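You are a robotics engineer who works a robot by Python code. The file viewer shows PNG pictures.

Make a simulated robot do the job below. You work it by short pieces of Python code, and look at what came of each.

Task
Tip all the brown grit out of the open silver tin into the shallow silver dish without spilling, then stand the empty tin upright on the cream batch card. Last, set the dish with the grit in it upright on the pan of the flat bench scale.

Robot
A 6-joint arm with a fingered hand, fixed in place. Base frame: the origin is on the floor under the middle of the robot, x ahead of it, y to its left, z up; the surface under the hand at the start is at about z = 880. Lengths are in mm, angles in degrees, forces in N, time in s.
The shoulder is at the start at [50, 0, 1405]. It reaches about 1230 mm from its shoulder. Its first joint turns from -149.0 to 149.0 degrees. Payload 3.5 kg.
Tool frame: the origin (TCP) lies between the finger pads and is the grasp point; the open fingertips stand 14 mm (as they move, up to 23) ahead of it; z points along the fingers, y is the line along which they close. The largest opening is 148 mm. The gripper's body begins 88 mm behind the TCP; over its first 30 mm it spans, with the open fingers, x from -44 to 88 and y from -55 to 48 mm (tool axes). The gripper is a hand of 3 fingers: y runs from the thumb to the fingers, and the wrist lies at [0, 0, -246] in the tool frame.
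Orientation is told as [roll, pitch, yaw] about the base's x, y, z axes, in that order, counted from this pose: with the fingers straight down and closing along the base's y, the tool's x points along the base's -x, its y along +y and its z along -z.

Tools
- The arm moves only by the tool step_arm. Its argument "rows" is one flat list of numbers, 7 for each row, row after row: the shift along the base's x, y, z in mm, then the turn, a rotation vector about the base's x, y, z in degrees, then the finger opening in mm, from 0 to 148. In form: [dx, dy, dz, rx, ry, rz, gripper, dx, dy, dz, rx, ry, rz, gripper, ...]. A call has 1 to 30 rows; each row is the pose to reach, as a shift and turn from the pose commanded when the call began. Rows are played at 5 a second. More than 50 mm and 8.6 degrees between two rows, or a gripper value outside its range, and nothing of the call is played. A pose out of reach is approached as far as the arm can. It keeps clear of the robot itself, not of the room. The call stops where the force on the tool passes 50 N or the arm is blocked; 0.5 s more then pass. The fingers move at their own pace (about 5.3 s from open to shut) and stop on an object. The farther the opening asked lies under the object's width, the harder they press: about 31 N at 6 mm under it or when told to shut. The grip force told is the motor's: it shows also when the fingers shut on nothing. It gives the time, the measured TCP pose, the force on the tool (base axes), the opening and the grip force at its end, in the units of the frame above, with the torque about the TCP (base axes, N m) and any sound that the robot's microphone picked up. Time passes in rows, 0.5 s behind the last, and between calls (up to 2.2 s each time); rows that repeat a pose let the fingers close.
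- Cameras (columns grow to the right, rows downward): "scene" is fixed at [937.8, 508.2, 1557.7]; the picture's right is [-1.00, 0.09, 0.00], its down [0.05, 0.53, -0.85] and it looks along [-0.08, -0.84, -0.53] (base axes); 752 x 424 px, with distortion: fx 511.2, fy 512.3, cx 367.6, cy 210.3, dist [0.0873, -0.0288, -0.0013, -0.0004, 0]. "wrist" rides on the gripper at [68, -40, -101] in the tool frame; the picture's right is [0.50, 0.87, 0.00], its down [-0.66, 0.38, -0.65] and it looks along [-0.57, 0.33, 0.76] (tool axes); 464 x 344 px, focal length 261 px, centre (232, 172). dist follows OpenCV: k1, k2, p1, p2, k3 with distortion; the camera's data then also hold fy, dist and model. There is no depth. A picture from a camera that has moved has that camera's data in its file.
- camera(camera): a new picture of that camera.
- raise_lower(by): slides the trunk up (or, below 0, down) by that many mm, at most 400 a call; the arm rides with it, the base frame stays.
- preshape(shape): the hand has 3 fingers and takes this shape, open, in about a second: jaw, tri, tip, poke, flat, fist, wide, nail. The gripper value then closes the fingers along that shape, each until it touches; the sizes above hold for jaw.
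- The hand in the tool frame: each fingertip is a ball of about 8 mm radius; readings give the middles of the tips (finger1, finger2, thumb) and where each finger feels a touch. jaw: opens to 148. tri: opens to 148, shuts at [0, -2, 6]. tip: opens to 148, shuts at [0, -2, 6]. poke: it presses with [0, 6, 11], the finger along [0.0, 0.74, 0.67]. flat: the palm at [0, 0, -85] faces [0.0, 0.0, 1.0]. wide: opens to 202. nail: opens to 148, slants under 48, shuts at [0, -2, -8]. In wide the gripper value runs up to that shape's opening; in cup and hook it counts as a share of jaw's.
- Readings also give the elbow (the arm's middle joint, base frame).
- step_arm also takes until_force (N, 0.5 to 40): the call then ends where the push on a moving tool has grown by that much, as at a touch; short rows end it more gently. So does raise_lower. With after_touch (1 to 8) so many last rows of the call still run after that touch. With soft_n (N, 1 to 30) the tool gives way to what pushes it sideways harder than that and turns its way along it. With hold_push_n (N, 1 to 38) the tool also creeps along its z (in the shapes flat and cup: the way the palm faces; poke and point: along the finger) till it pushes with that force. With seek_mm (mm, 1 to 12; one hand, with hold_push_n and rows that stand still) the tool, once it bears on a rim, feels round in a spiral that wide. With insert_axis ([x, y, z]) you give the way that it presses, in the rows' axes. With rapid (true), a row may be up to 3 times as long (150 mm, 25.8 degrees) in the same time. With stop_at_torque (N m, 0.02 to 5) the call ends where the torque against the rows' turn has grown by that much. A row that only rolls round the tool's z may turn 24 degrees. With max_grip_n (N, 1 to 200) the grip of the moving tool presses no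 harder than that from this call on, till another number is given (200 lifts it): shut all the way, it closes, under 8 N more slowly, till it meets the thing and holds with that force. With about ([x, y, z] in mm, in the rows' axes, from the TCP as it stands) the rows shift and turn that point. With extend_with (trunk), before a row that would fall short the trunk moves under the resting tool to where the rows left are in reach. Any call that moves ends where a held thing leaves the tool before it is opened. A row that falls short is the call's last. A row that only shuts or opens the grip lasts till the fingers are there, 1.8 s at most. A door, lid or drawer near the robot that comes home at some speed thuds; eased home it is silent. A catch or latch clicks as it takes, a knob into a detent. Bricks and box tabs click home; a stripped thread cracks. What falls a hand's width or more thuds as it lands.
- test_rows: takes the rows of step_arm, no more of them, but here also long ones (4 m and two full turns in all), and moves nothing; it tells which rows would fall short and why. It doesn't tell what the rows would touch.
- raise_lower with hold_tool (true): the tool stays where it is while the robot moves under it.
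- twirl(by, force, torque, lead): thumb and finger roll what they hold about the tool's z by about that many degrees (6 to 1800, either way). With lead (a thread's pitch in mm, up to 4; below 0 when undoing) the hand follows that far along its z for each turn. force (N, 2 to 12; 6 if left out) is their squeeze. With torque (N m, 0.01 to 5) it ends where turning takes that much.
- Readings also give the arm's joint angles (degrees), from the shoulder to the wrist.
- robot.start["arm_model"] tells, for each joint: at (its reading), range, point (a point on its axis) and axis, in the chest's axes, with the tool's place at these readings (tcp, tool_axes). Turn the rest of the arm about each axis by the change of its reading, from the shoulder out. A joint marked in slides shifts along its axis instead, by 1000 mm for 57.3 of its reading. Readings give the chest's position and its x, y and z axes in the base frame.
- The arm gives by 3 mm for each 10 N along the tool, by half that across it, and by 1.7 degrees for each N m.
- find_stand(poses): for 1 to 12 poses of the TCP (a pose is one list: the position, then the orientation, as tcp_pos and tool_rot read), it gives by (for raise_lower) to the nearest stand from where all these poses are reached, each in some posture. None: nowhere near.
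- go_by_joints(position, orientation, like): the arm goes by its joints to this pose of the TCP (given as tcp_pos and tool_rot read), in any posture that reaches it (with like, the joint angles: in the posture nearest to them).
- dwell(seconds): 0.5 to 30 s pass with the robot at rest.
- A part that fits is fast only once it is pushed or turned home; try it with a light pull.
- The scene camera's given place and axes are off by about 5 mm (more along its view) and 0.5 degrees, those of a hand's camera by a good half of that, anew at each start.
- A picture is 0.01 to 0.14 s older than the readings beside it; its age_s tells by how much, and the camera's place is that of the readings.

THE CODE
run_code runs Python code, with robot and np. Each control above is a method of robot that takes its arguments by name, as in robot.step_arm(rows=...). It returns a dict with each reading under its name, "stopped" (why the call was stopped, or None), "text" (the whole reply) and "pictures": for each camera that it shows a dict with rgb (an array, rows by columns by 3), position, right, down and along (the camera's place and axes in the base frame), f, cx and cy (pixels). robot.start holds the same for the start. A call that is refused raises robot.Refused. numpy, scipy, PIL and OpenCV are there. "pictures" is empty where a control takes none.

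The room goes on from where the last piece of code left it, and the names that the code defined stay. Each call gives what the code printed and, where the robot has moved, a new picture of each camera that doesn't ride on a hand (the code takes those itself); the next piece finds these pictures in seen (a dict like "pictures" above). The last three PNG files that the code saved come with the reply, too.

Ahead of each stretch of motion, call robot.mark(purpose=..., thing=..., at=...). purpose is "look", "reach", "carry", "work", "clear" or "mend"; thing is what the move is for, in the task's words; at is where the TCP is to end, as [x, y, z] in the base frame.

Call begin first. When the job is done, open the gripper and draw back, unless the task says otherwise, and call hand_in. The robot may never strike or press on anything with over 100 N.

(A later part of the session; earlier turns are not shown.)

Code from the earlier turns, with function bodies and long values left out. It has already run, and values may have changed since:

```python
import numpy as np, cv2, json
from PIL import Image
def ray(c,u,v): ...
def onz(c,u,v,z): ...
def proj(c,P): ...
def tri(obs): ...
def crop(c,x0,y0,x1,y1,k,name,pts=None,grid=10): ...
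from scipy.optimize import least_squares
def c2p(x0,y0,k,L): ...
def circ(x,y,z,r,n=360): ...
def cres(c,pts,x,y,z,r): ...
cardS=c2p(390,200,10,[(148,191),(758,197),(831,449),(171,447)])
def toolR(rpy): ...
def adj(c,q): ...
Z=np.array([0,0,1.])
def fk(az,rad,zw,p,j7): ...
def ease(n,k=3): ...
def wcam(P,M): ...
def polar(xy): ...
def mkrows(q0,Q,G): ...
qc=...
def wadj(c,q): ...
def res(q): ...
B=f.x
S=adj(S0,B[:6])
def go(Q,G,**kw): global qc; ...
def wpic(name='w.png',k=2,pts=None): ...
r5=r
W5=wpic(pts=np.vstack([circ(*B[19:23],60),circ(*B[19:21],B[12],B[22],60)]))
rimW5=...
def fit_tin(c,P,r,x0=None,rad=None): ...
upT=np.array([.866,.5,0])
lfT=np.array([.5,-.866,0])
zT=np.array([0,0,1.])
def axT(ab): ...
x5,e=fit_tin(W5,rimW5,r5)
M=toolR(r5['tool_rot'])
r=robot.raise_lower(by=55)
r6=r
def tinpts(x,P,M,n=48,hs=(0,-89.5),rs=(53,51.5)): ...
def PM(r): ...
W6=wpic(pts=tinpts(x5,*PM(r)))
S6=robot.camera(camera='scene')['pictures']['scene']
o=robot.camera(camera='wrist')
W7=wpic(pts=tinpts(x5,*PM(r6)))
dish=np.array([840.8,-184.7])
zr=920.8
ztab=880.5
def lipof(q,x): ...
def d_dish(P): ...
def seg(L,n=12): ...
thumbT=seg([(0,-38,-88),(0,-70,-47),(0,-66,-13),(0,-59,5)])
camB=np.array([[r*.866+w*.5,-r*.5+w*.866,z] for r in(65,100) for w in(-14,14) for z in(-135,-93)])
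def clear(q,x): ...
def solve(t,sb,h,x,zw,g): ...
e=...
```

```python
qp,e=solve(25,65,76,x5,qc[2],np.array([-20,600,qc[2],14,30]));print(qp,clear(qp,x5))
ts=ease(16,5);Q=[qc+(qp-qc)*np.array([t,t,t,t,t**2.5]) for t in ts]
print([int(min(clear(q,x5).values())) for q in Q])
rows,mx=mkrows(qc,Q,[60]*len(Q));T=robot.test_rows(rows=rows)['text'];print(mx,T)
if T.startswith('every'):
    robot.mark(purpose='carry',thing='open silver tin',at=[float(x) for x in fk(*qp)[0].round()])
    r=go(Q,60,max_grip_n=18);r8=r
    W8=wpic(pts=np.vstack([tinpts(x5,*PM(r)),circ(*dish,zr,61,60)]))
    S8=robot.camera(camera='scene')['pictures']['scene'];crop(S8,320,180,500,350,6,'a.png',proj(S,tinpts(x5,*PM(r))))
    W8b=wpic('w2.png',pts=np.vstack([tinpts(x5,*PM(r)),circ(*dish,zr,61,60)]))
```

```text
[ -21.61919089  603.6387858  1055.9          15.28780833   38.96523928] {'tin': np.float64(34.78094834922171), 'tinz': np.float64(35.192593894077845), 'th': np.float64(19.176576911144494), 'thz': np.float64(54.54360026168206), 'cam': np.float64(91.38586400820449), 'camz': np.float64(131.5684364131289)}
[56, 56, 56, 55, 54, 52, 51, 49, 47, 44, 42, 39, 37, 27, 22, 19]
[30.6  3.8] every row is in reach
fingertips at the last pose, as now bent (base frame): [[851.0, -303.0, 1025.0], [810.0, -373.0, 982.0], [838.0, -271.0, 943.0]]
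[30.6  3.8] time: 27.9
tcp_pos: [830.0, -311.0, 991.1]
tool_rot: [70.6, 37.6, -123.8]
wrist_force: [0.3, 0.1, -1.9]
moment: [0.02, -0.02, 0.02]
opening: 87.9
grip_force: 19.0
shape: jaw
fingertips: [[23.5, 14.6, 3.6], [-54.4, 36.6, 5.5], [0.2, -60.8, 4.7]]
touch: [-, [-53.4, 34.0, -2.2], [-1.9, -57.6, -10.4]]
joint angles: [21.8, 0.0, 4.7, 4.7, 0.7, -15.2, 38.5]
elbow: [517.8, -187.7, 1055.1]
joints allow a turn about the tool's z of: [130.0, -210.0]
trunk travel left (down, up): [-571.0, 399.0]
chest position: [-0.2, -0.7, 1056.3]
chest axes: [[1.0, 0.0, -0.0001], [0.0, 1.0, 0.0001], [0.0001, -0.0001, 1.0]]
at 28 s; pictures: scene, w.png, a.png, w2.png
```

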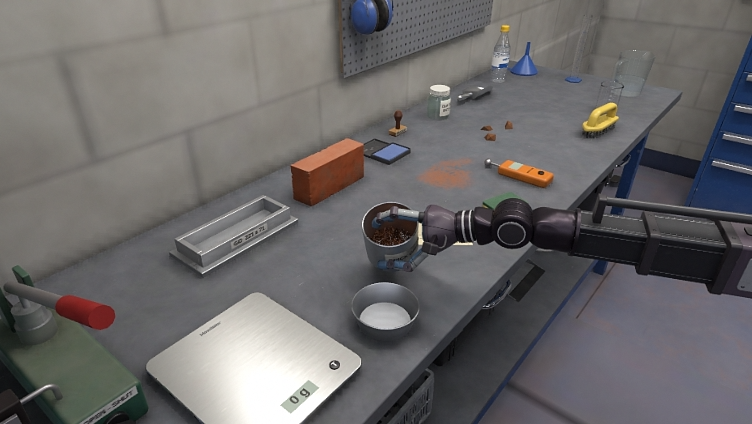

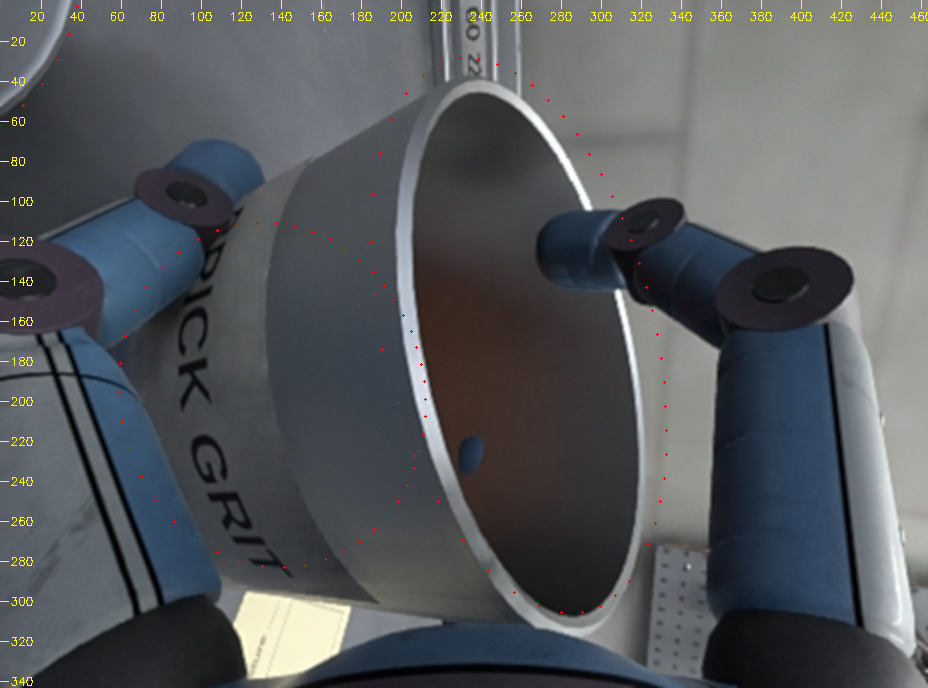

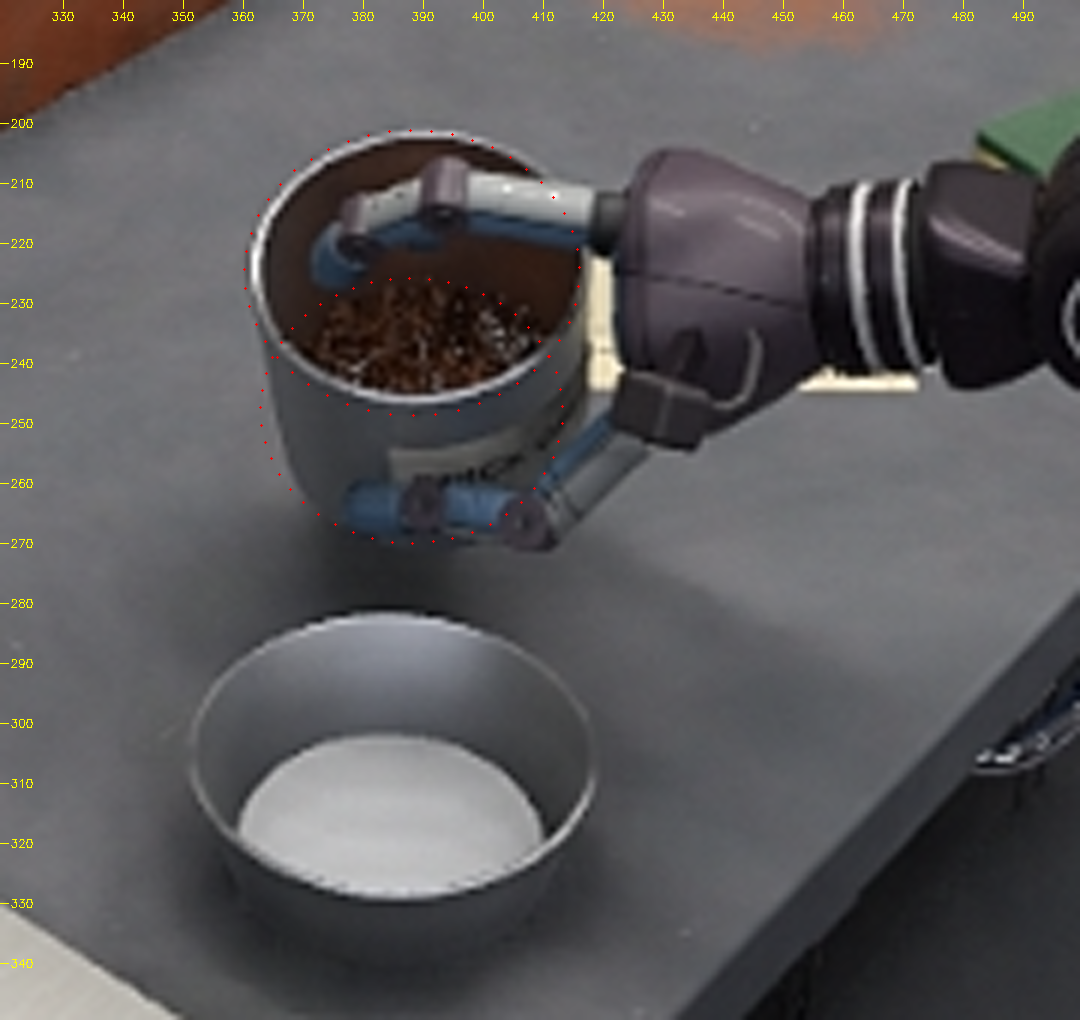

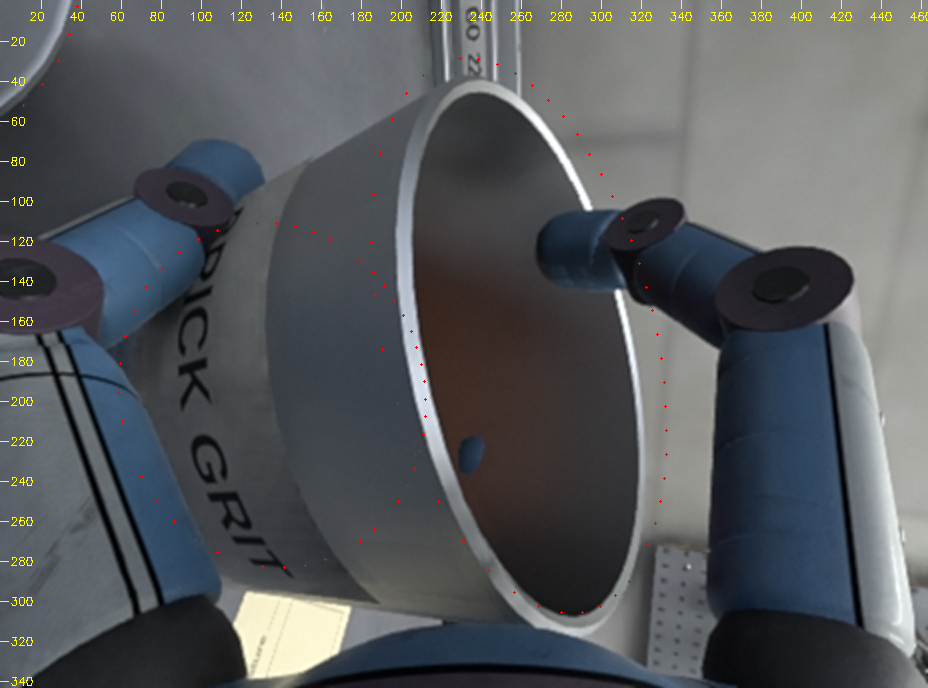

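```python
from scipy.interpolate import PchipInterpolator
rimW8=c2p(0,0,2,[(478,86),(445,98),(420,135),(407,200),(405,270),(414,360),(433,450),(460,530),(495,588),(530,617),(568,626),(605,608),(630,560),(641,490),(638,400),(626,320),(585,195),(550,135),(515,100)])
x8,e=fit_tin(W8,rimW8,r8);print(x8,e,lipof(qc,x8))
tab=np.array([(22,68,78),(35,48,74),(45,36,66),(55,28,57),(65,24,46),(75,22,35),(85,21,24),(95,20,16),(105,19,12),(115,17,11),(125,15,11),(135,13,11),(145,12,11)],float)
prof=PchipInterpolator(tab[:,0],tab[:,1:])
def pourpath(tl,x):
    g=qc.copy();t0=lipof(qc,x)[1];g0,_=solve(t0,*prof(t0),x,qc[2],g);off=qc-g0;Q=[]
    for i,t in enumerate(tl):
        g,e=solve(t,*prof(t),x,qc[2],g);assert e<.1;Q.append(g+off*max(0,1-(i+1)/5))
    return Q
t0=lipof(qc,x8)[1];u=np.arange(1,17)/16;Q=pourpath(t0+(80-t0)*(u*u*(3-2*u)*.6+.4*u),x8)
for q in Q: print(q.round(1),lipof(q,x8)[0].round(),round(lipof(q,x8)[1]),{k:int(v) for k,v in clear(q,x8).items()})
rows,mx=mkrows(qc,Q,[60]*len(Q));T=robot.test_rows(rows=rows)['text'];print(mx,T)
def views(r,x):
    W=wpic(pts=np.vstack([tinpts(x,*PM(r),hs=(0,)),circ(*dish,zr,61,60)]))
    Sx=robot.camera(camera='scene')['pictures']['scene'];crop(Sx,320,190,500,360,6,'a.png',proj(S,tinpts(x,*PM(r),hs=(0,))));return W,Sx
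if T.startswith('every') and min(min(clear(q,x8).values()) for q in Q)>6:
    robot.mark(purpose='work',thing='brown grit from the tin into the shallow silver dish',at=[float(x) for x in fk(*Q[-1])[0].round()])
    r=go(Q,60);r9=r;W9,S9=views(r,x8)
```

```text
[ 17.45033385  14.2017434  -19.74069238  -0.51362289  16.06565677] 0.38006771783419463 (array([ 834.87998836, -253.63704619,  999.96910751]), np.float64(19.767641260705453), array([0.28547897, 0.95838497]))
[ -21.5  603.2 1055.9   14.9   37. ] [ 835. -251. 1000.] 22 {'tin': 32, 'tinz': 36, 'th': 18, 'thz': 54, 'cam': 90, 'camz': 130}
[ -21.2  602.5 1055.9   14.4   34.3] [ 835. -247.  999.] 24 {'tin': 32, 'tinz': 37, 'th': 18, 'thz': 54, 'cam': 88, 'camz': 128}
[ -20.9  601.1 1055.9   13.8   31. ] [ 834. -242.  998.] 28 {'tin': 31, 'tinz': 38, 'th': 17, 'thz': 54, 'cam': 85, 'camz': 126}
[ -20.5  599.  1055.9   13.4   27.1] [ 833. -237.  997.] 31 {'tin': 31, 'tinz': 39, 'th': 16, 'thz': 54, 'cam': 80, 'camz': 121}
[ -20.1  596.4 1055.9   12.9   22.7] [ 832. -231.  994.] 36 {'tin': 30, 'tinz': 41, 'th': 15, 'thz': 54, 'cam': 74, 'camz': 115}
[ -19.6  596.3 1055.9   12.7   18. ] [ 834. -225.  991.] 40 {'tin': 29, 'tinz': 42, 'th': 14, 'thz': 53, 'cam': 67, 'camz': 108}
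[ -19.2  596.  1055.9   12.7   13.1] [ 835. -220.  987.] 45 {'tin': 28, 'tinz': 43, 'th': 12, 'thz': 51, 'cam': 60, 'camz': 100}
[ -18.8  595.9 1055.9   12.7    8. ] [ 836. -216.  983.] 50 {'tin': 27, 'tinz': 44, 'th': 11, 'thz': 50, 'cam': 53, 'camz': 92}
[ -18.4  595.9 1055.9   12.8    2.9] [ 837. -213.  978.] 55 {'tin': 26, 'tinz': 45, 'th': 10, 'thz': 49, 'cam': 46, 'camz': 84}
[ -18.   596.1 1055.9   13.1   -2.2] [ 838. -210.  973.] 60 {'tin': 26, 'tinz': 47, 'th': 10, 'thz': 48, 'cam': 40, 'camz': 77}
[ -17.7  596.4 1055.9   13.5   -7. ] [ 838. -209.  968.] 64 {'tin': 25, 'tinz': 48, 'th': 9, 'thz': 47, 'cam': 35, 'camz': 70}
[ -17.5  596.8 1055.9   14.   -11.6] [ 839. -208.  963.] 68 {'tin': 24, 'tinz': 49, 'th': 10, 'thz': 46, 'cam': 31, 'camz': 63}
[ -17.2  597.3 1055.9   14.4  -15.7] [ 839. -207.  959.] 72 {'tin': 23, 'tinz': 51, 'th': 10, 'thz': 46, 'cam': 29, 'camz': 58}
[ -17.   597.7 1055.9   14.8  -19.3] [ 839. -207.  955.] 75 {'tin': 22, 'tinz': 52, 'th': 11, 'thz': 45, 'cam': 28, 'camz': 54}
[ -16.9  598.2 1055.9   15.2  -22.2] [ 840. -206.  952.] 78 {'tin': 21, 'tinz': 53, 'th': 11, 'thz': 45, 'cam': 27, 'camz': 50}
[ -16.8  598.5 1055.9   15.4  -24.3] [ 840. -206.  950.] 80 {'tin': 20, 'tinz': 54, 'th': 11, 'thz': 45, 'cam': 27, 'camz': 48}
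[7.1 5.2] every row is in reach
fingertips at the last pose, as now bent (base frame): [[861.0, -216.0, 992.0], [859.0, -280.0, 1043.0], [833.0, -263.0, 935.0]]
[7.1 5.2] time: 31.7
tcp_pos: [850.1, -241.6, 990.1]
tool_rot: [73.1, -23.3, -99.9]
wrist_force: [0.4, 0.0, -2.3]
moment: [0.06, -0.04, 0.0]
opening: 84.4
grip_force: 18.2
shape: jaw
fingertips: [[19.2, 10.4, 0.9], [-43.1, 45.2, 3.9], [-0.4, -56.7, 5.8]]
touch: [-, [-44.0, 42.1, -3.4], [-1.7, -54.7, -8.1]]
joint angles: [16.9, 0.0, 4.5, 4.5, 0.4, -15.5, -24.6]
elbow: [528.5, -143.5, 1058.1]
joints allow a turn about the tool's z of: [200.0, -150.0]
trunk travel left (down, up): [-571.0, 399.0]
chest position: [-0.2, -0.6, 1056.3]
chest axes: [[1.0, 0.0, -0.0001], [0.0, 1.0, 0.0], [0.0001, 0.0, 1.0]]
at 32 s; pictures: scene, w.png, a.png
```

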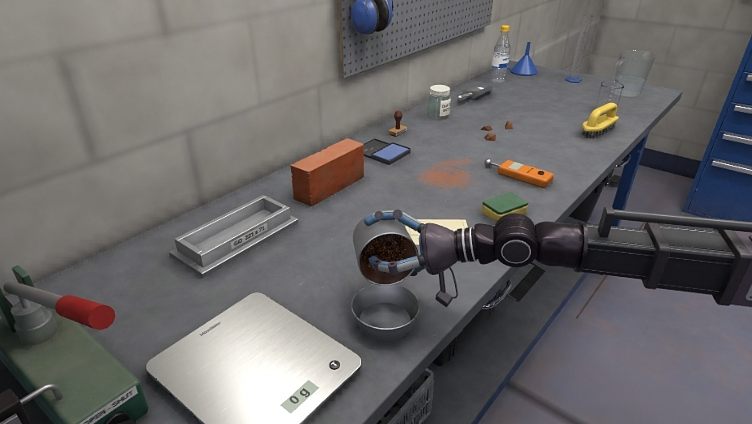

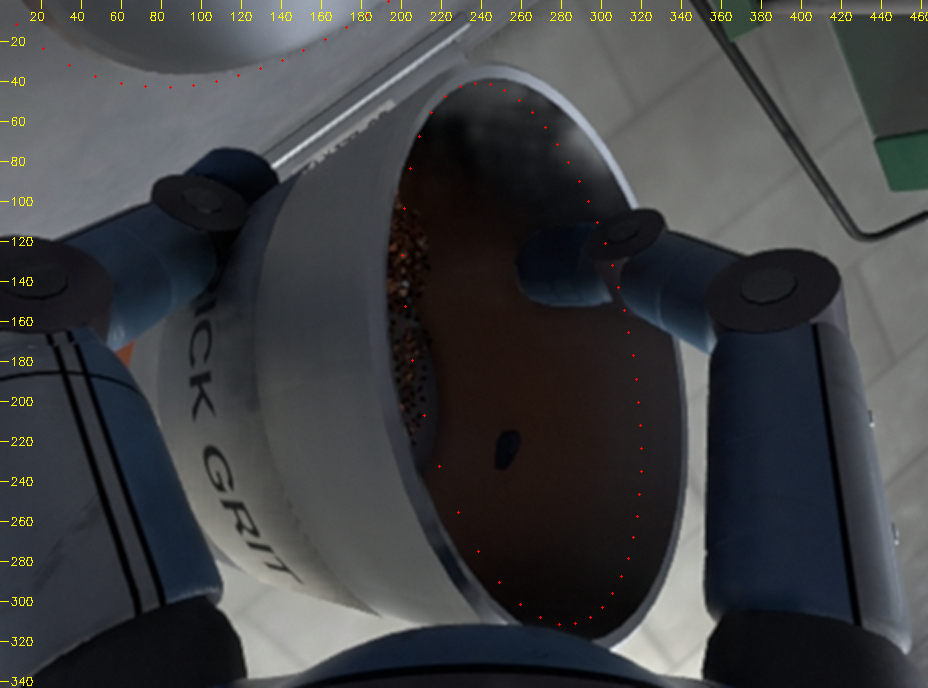

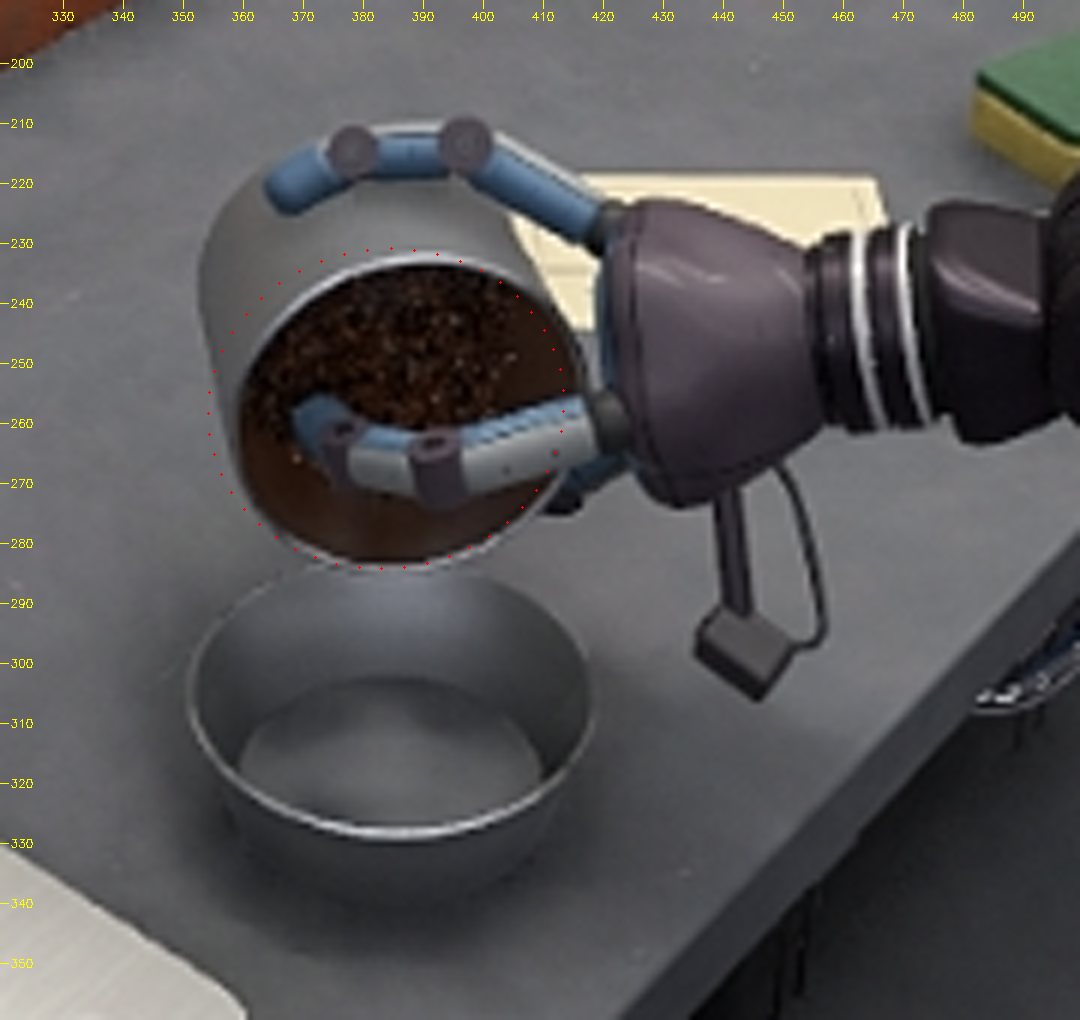

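```python
rimW9=c2p(0,0,2,[(490,70),(450,82),(420,115),(398,170),(386,240),(388,330),(403,420),(430,510),(460,580),(495,620),(630,636),(662,580),(682,490),(684,400),(672,325),(630,200),(590,135),(545,90)])
rimS9=c2p(320,190,6,[(430,260),(350,273),(285,315),(245,375),(236,440),(255,505),(310,552),(390,567),(470,550),(535,505),(585,390),(565,325),(505,273)])
def fit_tin2(obs,r,x0):
    M=toolR(r['tool_rot']);T=np.array(r['tcp_pos'])
    def rs(q):
        C=T+M@q[:3];n=M@axT(q[3:5]);o=[]
        for c,P,w in obs:
          for u,v in P:
            d=ray(c,u,v);X=c['position']+d*((C-c['position'])@n)/(d@n);o.append(w*(np.linalg.norm(X-C)-B[22]))
        return o
    f=least_squares(rs,x0);return f.x,np.std(f.fun)
for ob in([(W9,rimW9,1)],[(W9,rimW9,1),(S,rimS9,.5)]):
    x9,e=fit_tin2(ob,r9,x8);print(x9.round(1),e,lipof(qc,x9))
print(fk(*qc)[0],r9['tcp_pos'])
W9b,S9b=views(r9,x9);print(np.abs(W9b['rgb'].astype(int)-W9['rgb']).mean())
```

```text
[ 22.9  14.9 -26.7   4.7  21. ] 0.42363314934737345 (array([ 833.7203922 , -202.31716749,  949.8510389 ]), np.float64(83.64947406290264), array([-0.05846476,  0.99828947]))
[ 22.3  15.4 -26.8   4.7  21.5] 0.7119682853188185 (array([ 833.59438009, -202.54087034,  950.61345056]), np.float64(83.49032030232321), array([-0.06527303,  0.99786744]))
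[ 849.83153042 -241.02705048  990.48965924] [850.1, -241.6, 990.1]
1.941006331863138
at 34 s; pictures: w.png, a.png
```

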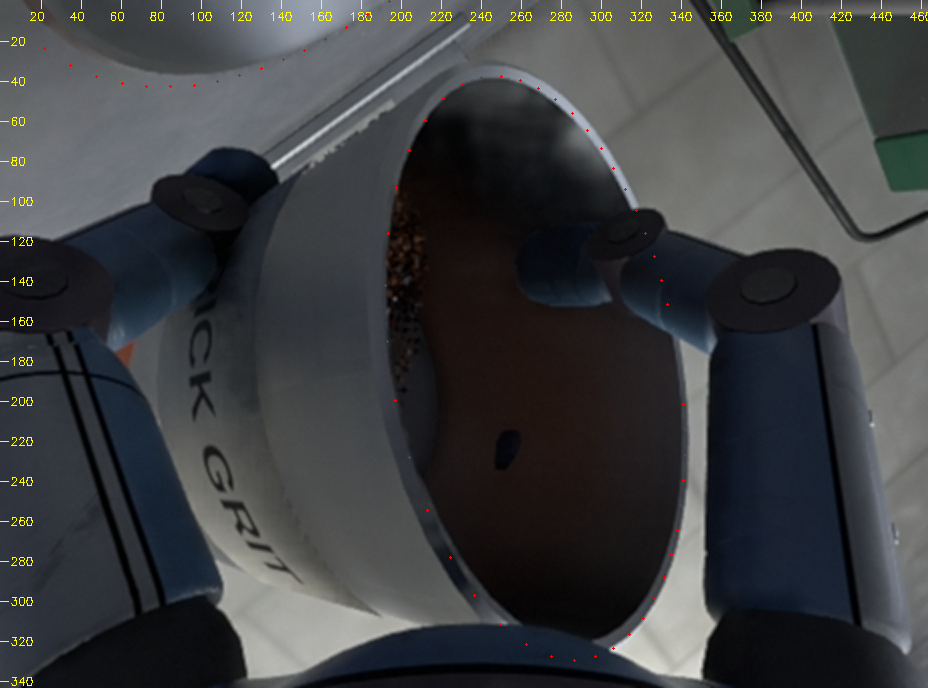

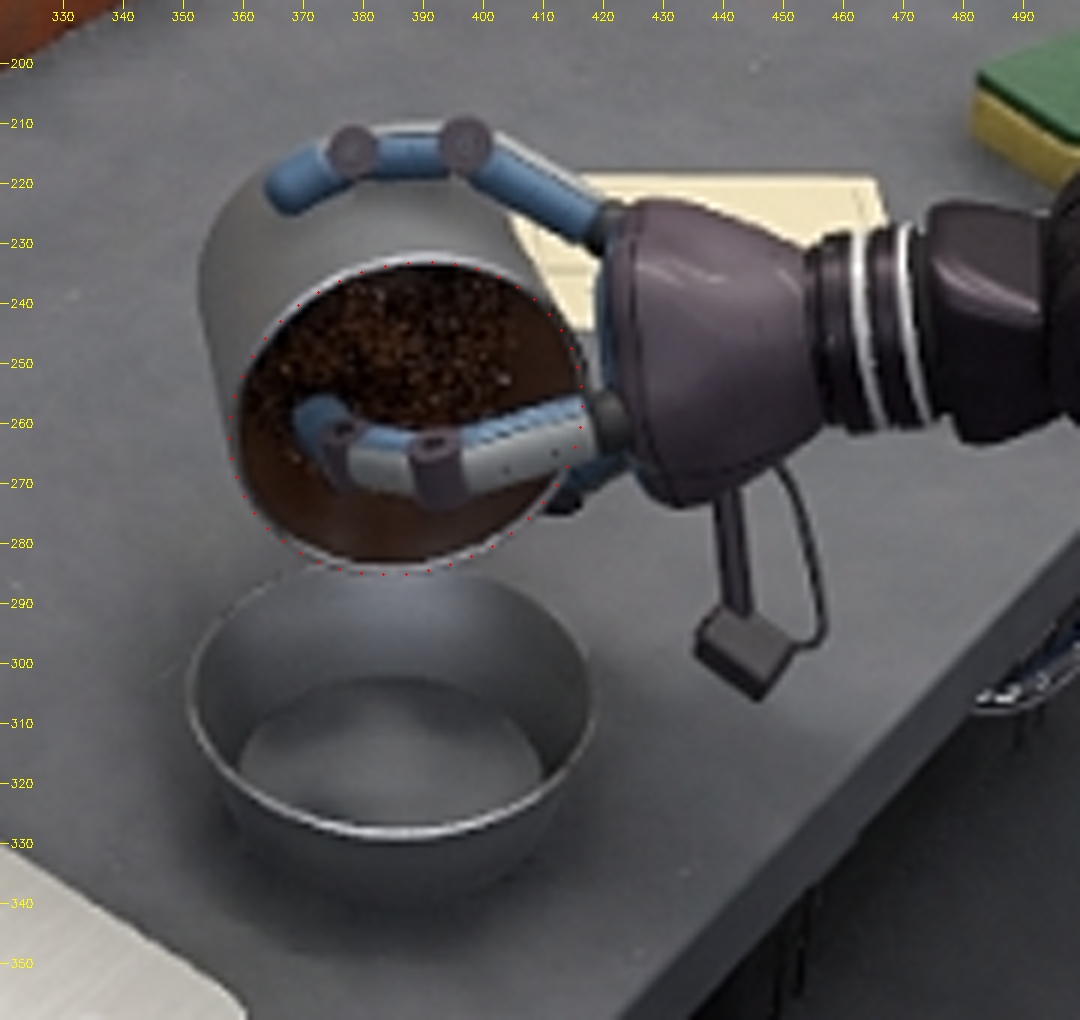

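```python
tab=np.array([(10,85,80),(22,68,78),(35,48,74),(45,36,66),(55,28,57),(65,24,46),(75,22,35),(85,20,23),(95,20,13),(105,19,9),(115,18,8),(125,16,9),(135,14,9),(145,12,9)],float)
prof=PchipInterpolator(tab[:,0],tab[:,1:])
t0=lipof(qc,x9)[1];Q=pourpath(t0+(108-t0)*ease(20,2),x9)
for q in Q[::3]: print(q.round(1),lipof(q,x9)[0].round(),round(lipof(q,x9)[1]),{k:int(v) for k,v in clear(q,x9).items()})
rows,mx=mkrows(qc,Q,[60]*len(Q));T=robot.test_rows(rows=rows)['text'];print(mx,T)
if T.startswith('every') and min(min(clear(q,x9).values()) for q in Q)>6:
    robot.mark(purpose='work',thing='brown grit from the tin into the shallow silver dish',at=[float(x) for x in fk(*Q[-1])[0].round()])
    r=go(Q,60);r10=r;W10,S10=views(r,x9)
```

```text
[ -16.7  600.6 1055.9   15.8  -25. ] [ 835. -203.  949.] 84 {'tin': 22, 'tinz': 59, 'th': 11, 'thz': 44, 'cam': 26, 'camz': 47}
[ -16.5  607.3 1055.9   17.1  -29.5] [ 841. -204.  942.] 88 {'tin': 18, 'tinz': 57, 'th': 10, 'thz': 42, 'cam': 23, 'camz': 41}
[ -16.3  610.  1055.9   18.   -34.6] [ 843. -205.  936.] 92 {'tin': 15, 'tinz': 54, 'th': 11, 'thz': 41, 'cam': 21, 'camz': 36}
[ -16.   610.2 1055.9   18.3  -39.4] [ 844. -204.  933.] 96 {'tin': 15, 'tinz': 51, 'th': 13, 'thz': 43, 'cam': 22, 'camz': 33}
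[ -15.7  609.8 1055.9   18.4  -44.2] [ 845. -204.  931.] 100 {'tin': 16, 'tinz': 49, 'th': 14, 'thz': 46, 'cam': 23, 'camz': 32}
[ -15.4  609.1 1055.9   18.4  -49.1] [ 845. -203.  930.] 104 {'tin': 18, 'tinz': 48, 'th': 16, 'thz': 49, 'cam': 25, 'camz': 31}
[ -15.1  608.1 1055.9   18.3  -53.4] [ 846. -203.  929.] 108 {'tin': 19, 'tinz': 47, 'th': 18, 'thz': 53, 'cam': 27, 'camz': 31}
[2.9 1.8] every row is in reach
fingertips at the last pose, as now bent (base frame): [[866.0, -200.0, 970.0], [887.0, -215.0, 1035.0], [845.0, -263.0, 945.0]]
[2.9 1.8] time: 38.3
tcp_pos: [862.1, -222.0, 979.6]
tool_rot: [60.7, -50.2, -81.8]
wrist_force: [-0.3, 0.6, -2.6]
moment: [0.03, -0.02, -0.02]
opening: 84.1
grip_force: 18.2
shape: jaw
fingertips: [[19.2, 10.4, 0.9], [-43.1, 45.3, 4.3], [-0.4, -56.7, 5.8]]
touch: [-, [-44.5, 42.3, -2.4], [-2.1, -54.7, -7.7]]
joint angles: [15.2, 0.0, 4.8, 4.8, 0.0, -18.2, -53.9]
elbow: [538.7, -132.3, 1056.7]
joints allow a turn about the tool's z of: [230.0, -120.0]
trunk travel left (down, up): [-571.0, 399.0]
chest position: [-0.2, -0.6, 1056.3]
chest axes: [[1.0, 0.0, -0.0001], [0.0, 1.0, 0.0], [0.0001, 0.0, 1.0]]
at 39 s; pictures: scene, w.png, a.png
```

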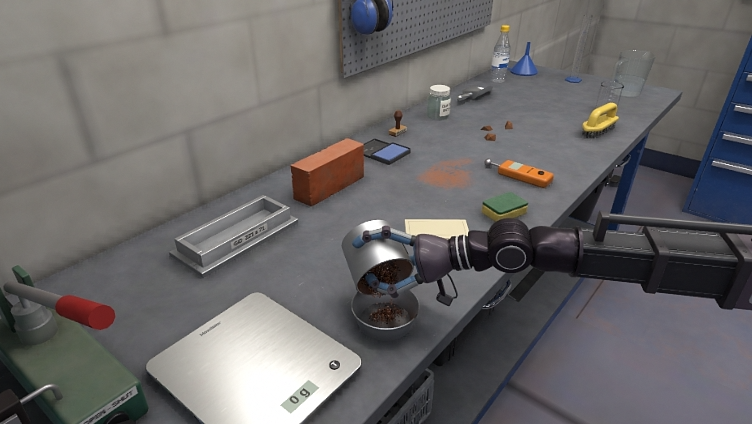

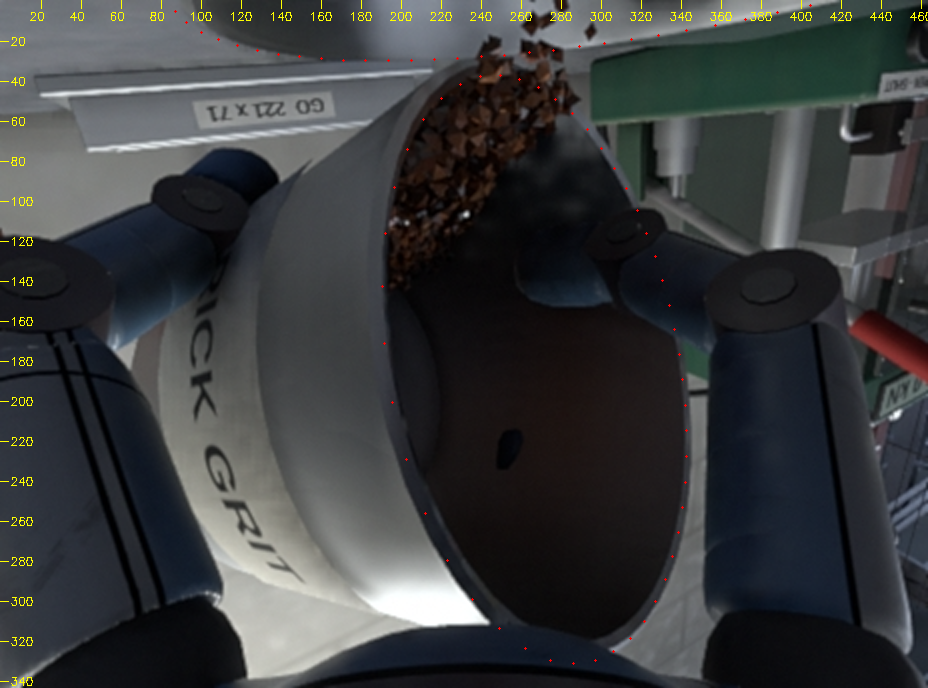

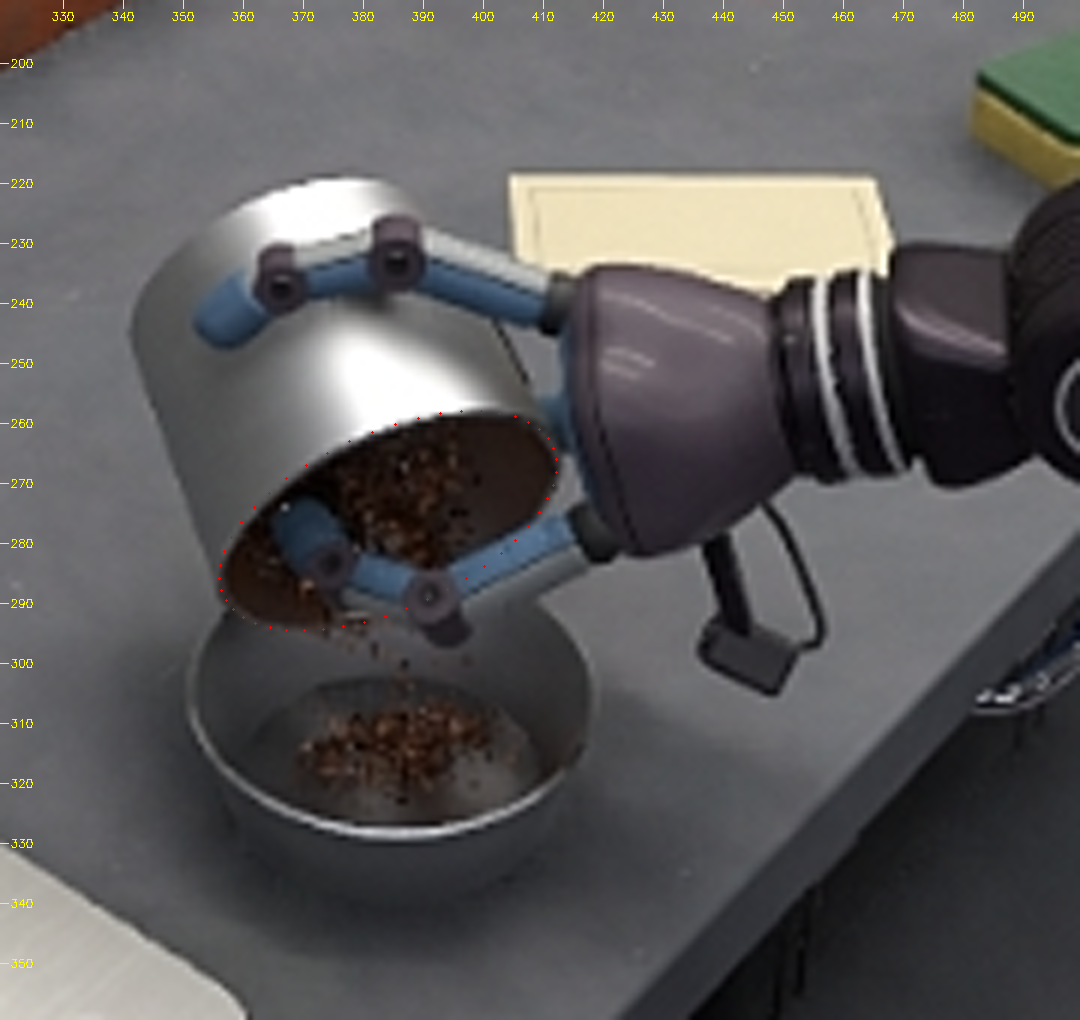

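```python
t0=lipof(qc,x9)[1];u=np.arange(1,31)/30;Q=pourpath(t0+(132-t0)*(.6*u+.4*u*u),x9)
for q in Q[2::3]: print(q.round(1),lipof(q,x9)[0].round(),round(lipof(q,x9)[1]),{k:int(v) for k,v in clear(q,x9).items()})
rows,mx=mkrows(qc,Q,[60]*len(Q));T=robot.test_rows(rows=rows)['text'];print(mx,T)
if T.startswith('every') and min(min(clear(q,x9).values()) for q in Q)>6:
    robot.mark(purpose='work',thing='brown grit from the tin into the shallow silver dish',at=[float(x) for x in fk(*Q[-1])[0].round()])
    r=go(Q,60);r11=r;W11,S11=views(r,x9)
```

```text
[ -15.   607.5 1055.9   18.2  -55.8] [ 846. -203.  929.] 110 {'tin': 21, 'tinz': 47, 'th': 19, 'thz': 55, 'cam': 28, 'camz': 31}
[ -14.9  606.9 1055.9   18.2  -58. ] [ 846. -202.  929.] 111 {'tin': 22, 'tinz': 47, 'th': 21, 'thz': 57, 'cam': 29, 'camz': 32}
[ -14.7  606.2 1055.9   18.1  -60.3] [ 847. -202.  929.] 113 {'tin': 23, 'tinz': 47, 'th': 22, 'thz': 59, 'cam': 30, 'camz': 32}
[ -14.6  605.3 1055.9   18.1  -63. ] [ 847. -201.  929.] 115 {'tin': 24, 'tinz': 47, 'th': 24, 'thz': 62, 'cam': 32, 'camz': 32}
[ -14.4  604.1 1055.9   17.9  -65.9] [ 848. -201.  929.] 118 {'tin': 26, 'tinz': 47, 'th': 26, 'thz': 65, 'cam': 32, 'camz': 32}
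[ -14.2  602.6 1055.9   17.8  -69.1] [ 848. -200.  929.] 120 {'tin': 28, 'tinz': 47, 'th': 29, 'thz': 68, 'cam': 33, 'camz': 32}
[ -14.   600.8 1055.9   17.7  -72.7] [ 848. -199.  930.] 123 {'tin': 29, 'tinz': 48, 'th': 32, 'thz': 72, 'cam': 35, 'camz': 33}
[ -13.8  598.9 1055.9   17.7  -76.9] [ 849. -198.  930.] 126 {'tin': 29, 'tinz': 48, 'th': 36, 'thz': 76, 'cam': 36, 'camz': 33}
[ -13.6  596.7 1055.9   17.7  -81.6] [ 850. -197.  930.] 129 {'tin': 29, 'tinz': 48, 'th': 40, 'thz': 80, 'cam': 39, 'camz': 35}
[ -13.5  594.  1055.9   17.8  -87.2] [ 850. -196.  930.] 132 {'tin': 29, 'tinz': 48, 'th': 44, 'thz': 85, 'cam': 42, 'camz': 37}
[1.3 2. ] every row is in reach
fingertips at the last pose, as now bent (base frame): [[853.0, -181.0, 963.0], [883.0, -155.0, 1022.0], [846.0, -250.0, 976.0]]
[1.3 2. ] time: 47.4
tcp_pos: [855.0, -193.1, 979.9]
tool_rot: [9.4, -72.0, -23.4]
wrist_force: [-0.4, -0.3, -1.9]
moment: [0.03, 0.0, 0.01]
opening: 84.0
grip_force: 17.3
shape: jaw
fingertips: [[19.2, 10.4, 0.9], [-42.1, 45.9, 4.8], [-0.4, -56.7, 5.8]]
touch: [-, [-43.8, 42.4, -3.4], [-2.0, -54.0, -7.3]]
joint angles: [13.5, 0.0, 4.4, 4.4, 0.2, -17.8, -87.2]
elbow: [529.2, -115.4, 1056.9]
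joints allow a turn about the tool's z of: [260.0, -80.0]
trunk travel left (down, up): [-571.0, 399.0]
chest position: [-0.3, -0.6, 1056.3]
chest axes: [[1.0, 0.0, 0.0], [0.0, 1.0, 0.0], [0.0, 0.0, 1.0]]
at 47 s; pictures: scene, w.png, a.png
```

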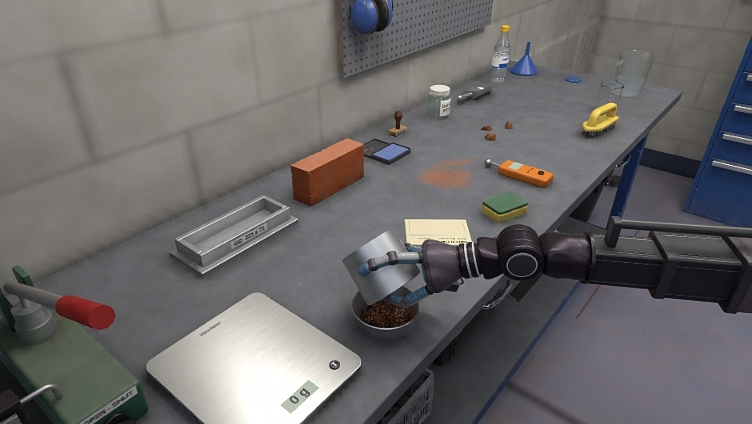

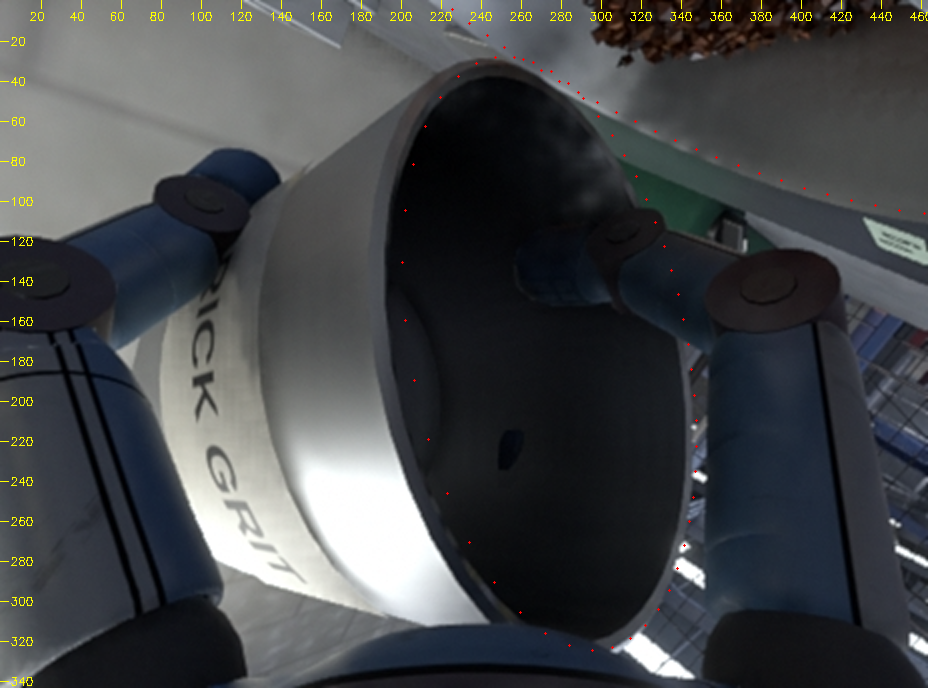

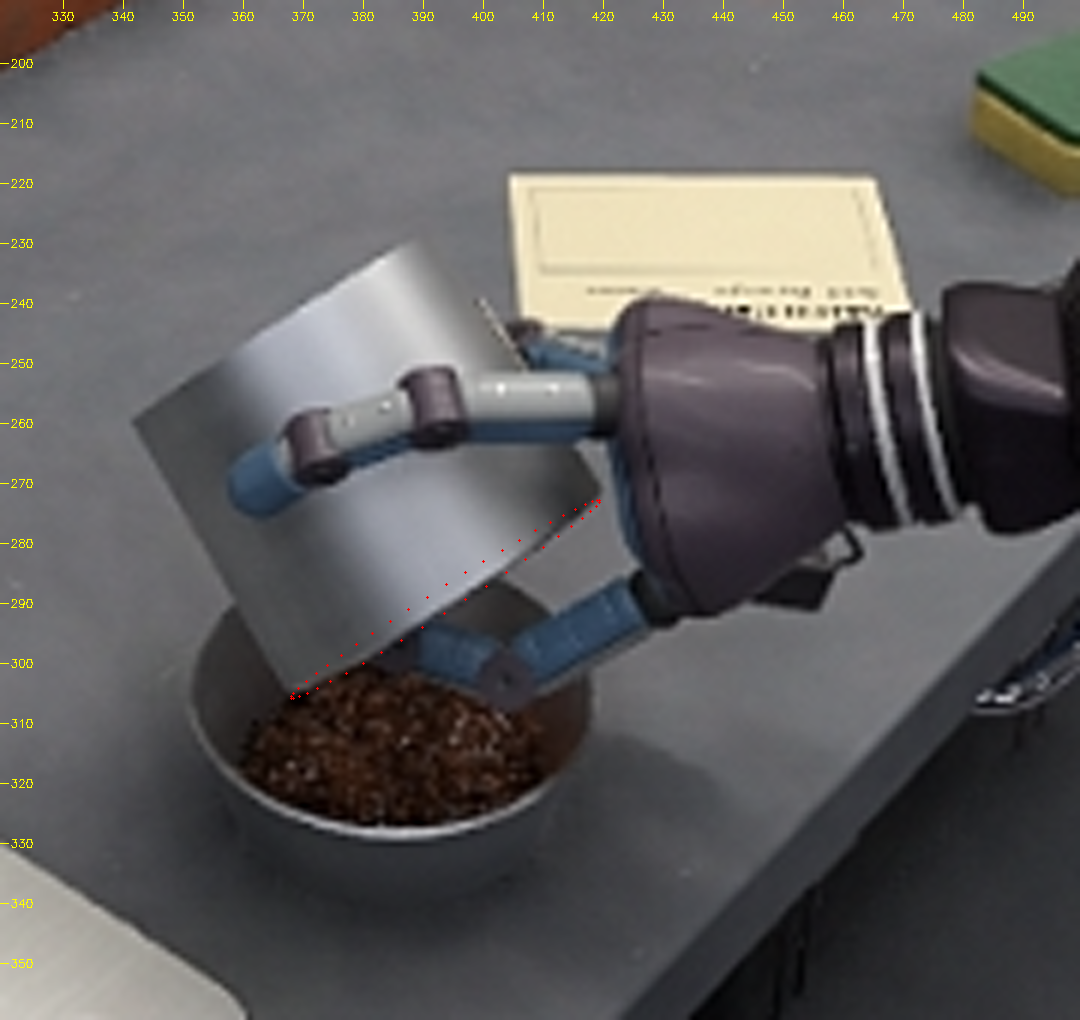

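```python
t0=lipof(qc,x9)[1];tl=np.linspace(t0,45,88)[1:];Qf=np.vstack([qc,pourpath(tl,x9)])
jj=Qf[0,4]+(Qf[-1,4]-Qf[0,4])*ease(15,2);Q=[np.array([np.interp(j,Qf[:,4],Qf[:,k]) for k in range(5)]) for j in jj]
cl=[min(min(clear(q,x).values()) for x in(x8,x9)) for q in Q];print(np.round(cl))
rows,mx=mkrows(qc,Q,[60]*len(Q));T=robot.test_rows(rows=rows)['text'];print(mx,T)
card=np.array([onz(S,*q,881) for q in cardS]);print(card.round(1),card.mean(0))
if T.startswith('every') and min(cl)>6 and mx[1]<8.6:
    robot.mark(purpose='carry',thing='empty tin to the cream batch card',at=[700,-472,950])
    r=go(Q,60);r12=r;W12,S12=views(r,x9)
    im=S12['rgb'][200:290,340:440].astype(float)/255;Image.fromarray(cv2.resize((im**.55*255).astype(np.uint8),None,fx=9,fy=9,interpolation=cv2.INTER_CUBIC)).save('b.png')
```

```text
[29. 28. 27. 22. 18. 15. 13. 11.  9.  8.  6.  5.  6.  7.  8.]
[8.1 8.3] every row is in reach
fingertips at the last pose, as now bent (base frame): [[861.0, -268.0, 1011.0], [844.0, -335.0, 1025.0], [849.0, -261.0, 942.0]]
[[ 751.5 -524.3  881. ]
 [ 605.6 -506.6  881. ]
 [ 615.7 -403.2  881. ]
 [ 762.6 -418.6  881. ]] [ 683.88461805 -463.17863745  881.        ]
at 47 s; pictures: scene
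```

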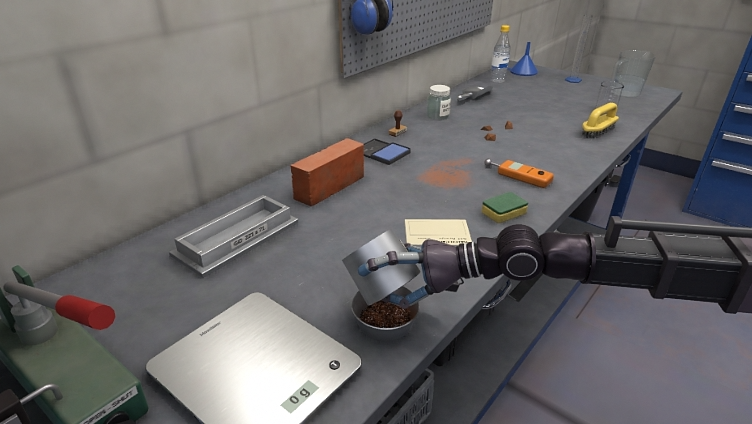

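```python
qb=np.array([-20.5,592,qc[2],11.5,14]);ts=ease(15,2)
Q=[qc+(qb-qc)*np.array([t**1.4,t,t,t,t]) for t in ts]
cl=[min(min(clear(q,x).values()) for x in(x8,x9)) for q in Q];print(np.round(cl))
print([(round(lipof(q,x9)[1]),round(np.linalg.norm(lipof(q,x9)[0][:2]-dish))) for q in Q])
rows,mx=mkrows(qc,Q,[60]*len(Q));T=robot.test_rows(rows=rows)['text'];print(mx,T)
if T.startswith('every') and min(cl)>9 and mx[1]<8.6:
    robot.mark(purpose='carry',thing='empty tin to the cream batch card',at=[700,-472,950])
    r=go(Q,60);r12=r;W12,S12=views(r,x9)
    im=S12['rgb'][190:280,340:440].astype(float)/255;Image.fromarray(cv2.resize((im**.55*255).astype(np.uint8),None,fx=9,fy=9,interpolation=cv2.INTER_CUBIC)).save('b.png')
```

```text
[30. 30. 30. 30. 26. 23. 21. 20. 19. 19. 19. 21. 23. 25. 26.]
[(131, 14), (128, 13), (123, 12), (117, 13), (111, 14), (105, 16), (98, 18), (91, 21), (85, 24), (78, 28), (71, 33), (64, 39), (56, 46), (52, 51), (49, 54)]
[10.7  8. ] every row is in reach
fingertips at the last pose, as now bent (base frame): [[839.0, -279.0, 1021.0], [822.0, -345.0, 1040.0], [829.0, -277.0, 951.0]]
[10.7  8. ] time: 51.1
tcp_pos: [830.6, -292.1, 1006.7]
tool_rot: [78.1, 13.7, -113.4]
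wrist_force: [-0.1, 0.8, -0.9]
moment: [-0.02, 0.0, 0.0]
opening: 84.0
grip_force: 17.7
shape: jaw
fingertips: [[19.2, 10.4, 0.9], [-42.1, 45.9, 4.8], [-0.4, -56.7, 5.8]]
touch: [-, [-44.1, 41.8, -2.8], [-2.0, -54.2, -8.0]]
joint angles: [20.5, 0.0, 4.4, 4.4, -0.7, -11.6, 14.6]
elbow: [512.3, -174.7, 1057.2]
joints allow a turn about the tool's z of: [160.0, -190.0]
trunk travel left (down, up): [-571.0, 399.0]
chest position: [-0.3, -0.6, 1056.3]
chest axes: [[1.0, 0.0, 0.0], [0.0, 1.0, 0.0], [0.0, 0.0, 1.0]]
at 51 s; pictures: scene, w.png, a.png, b.png
```

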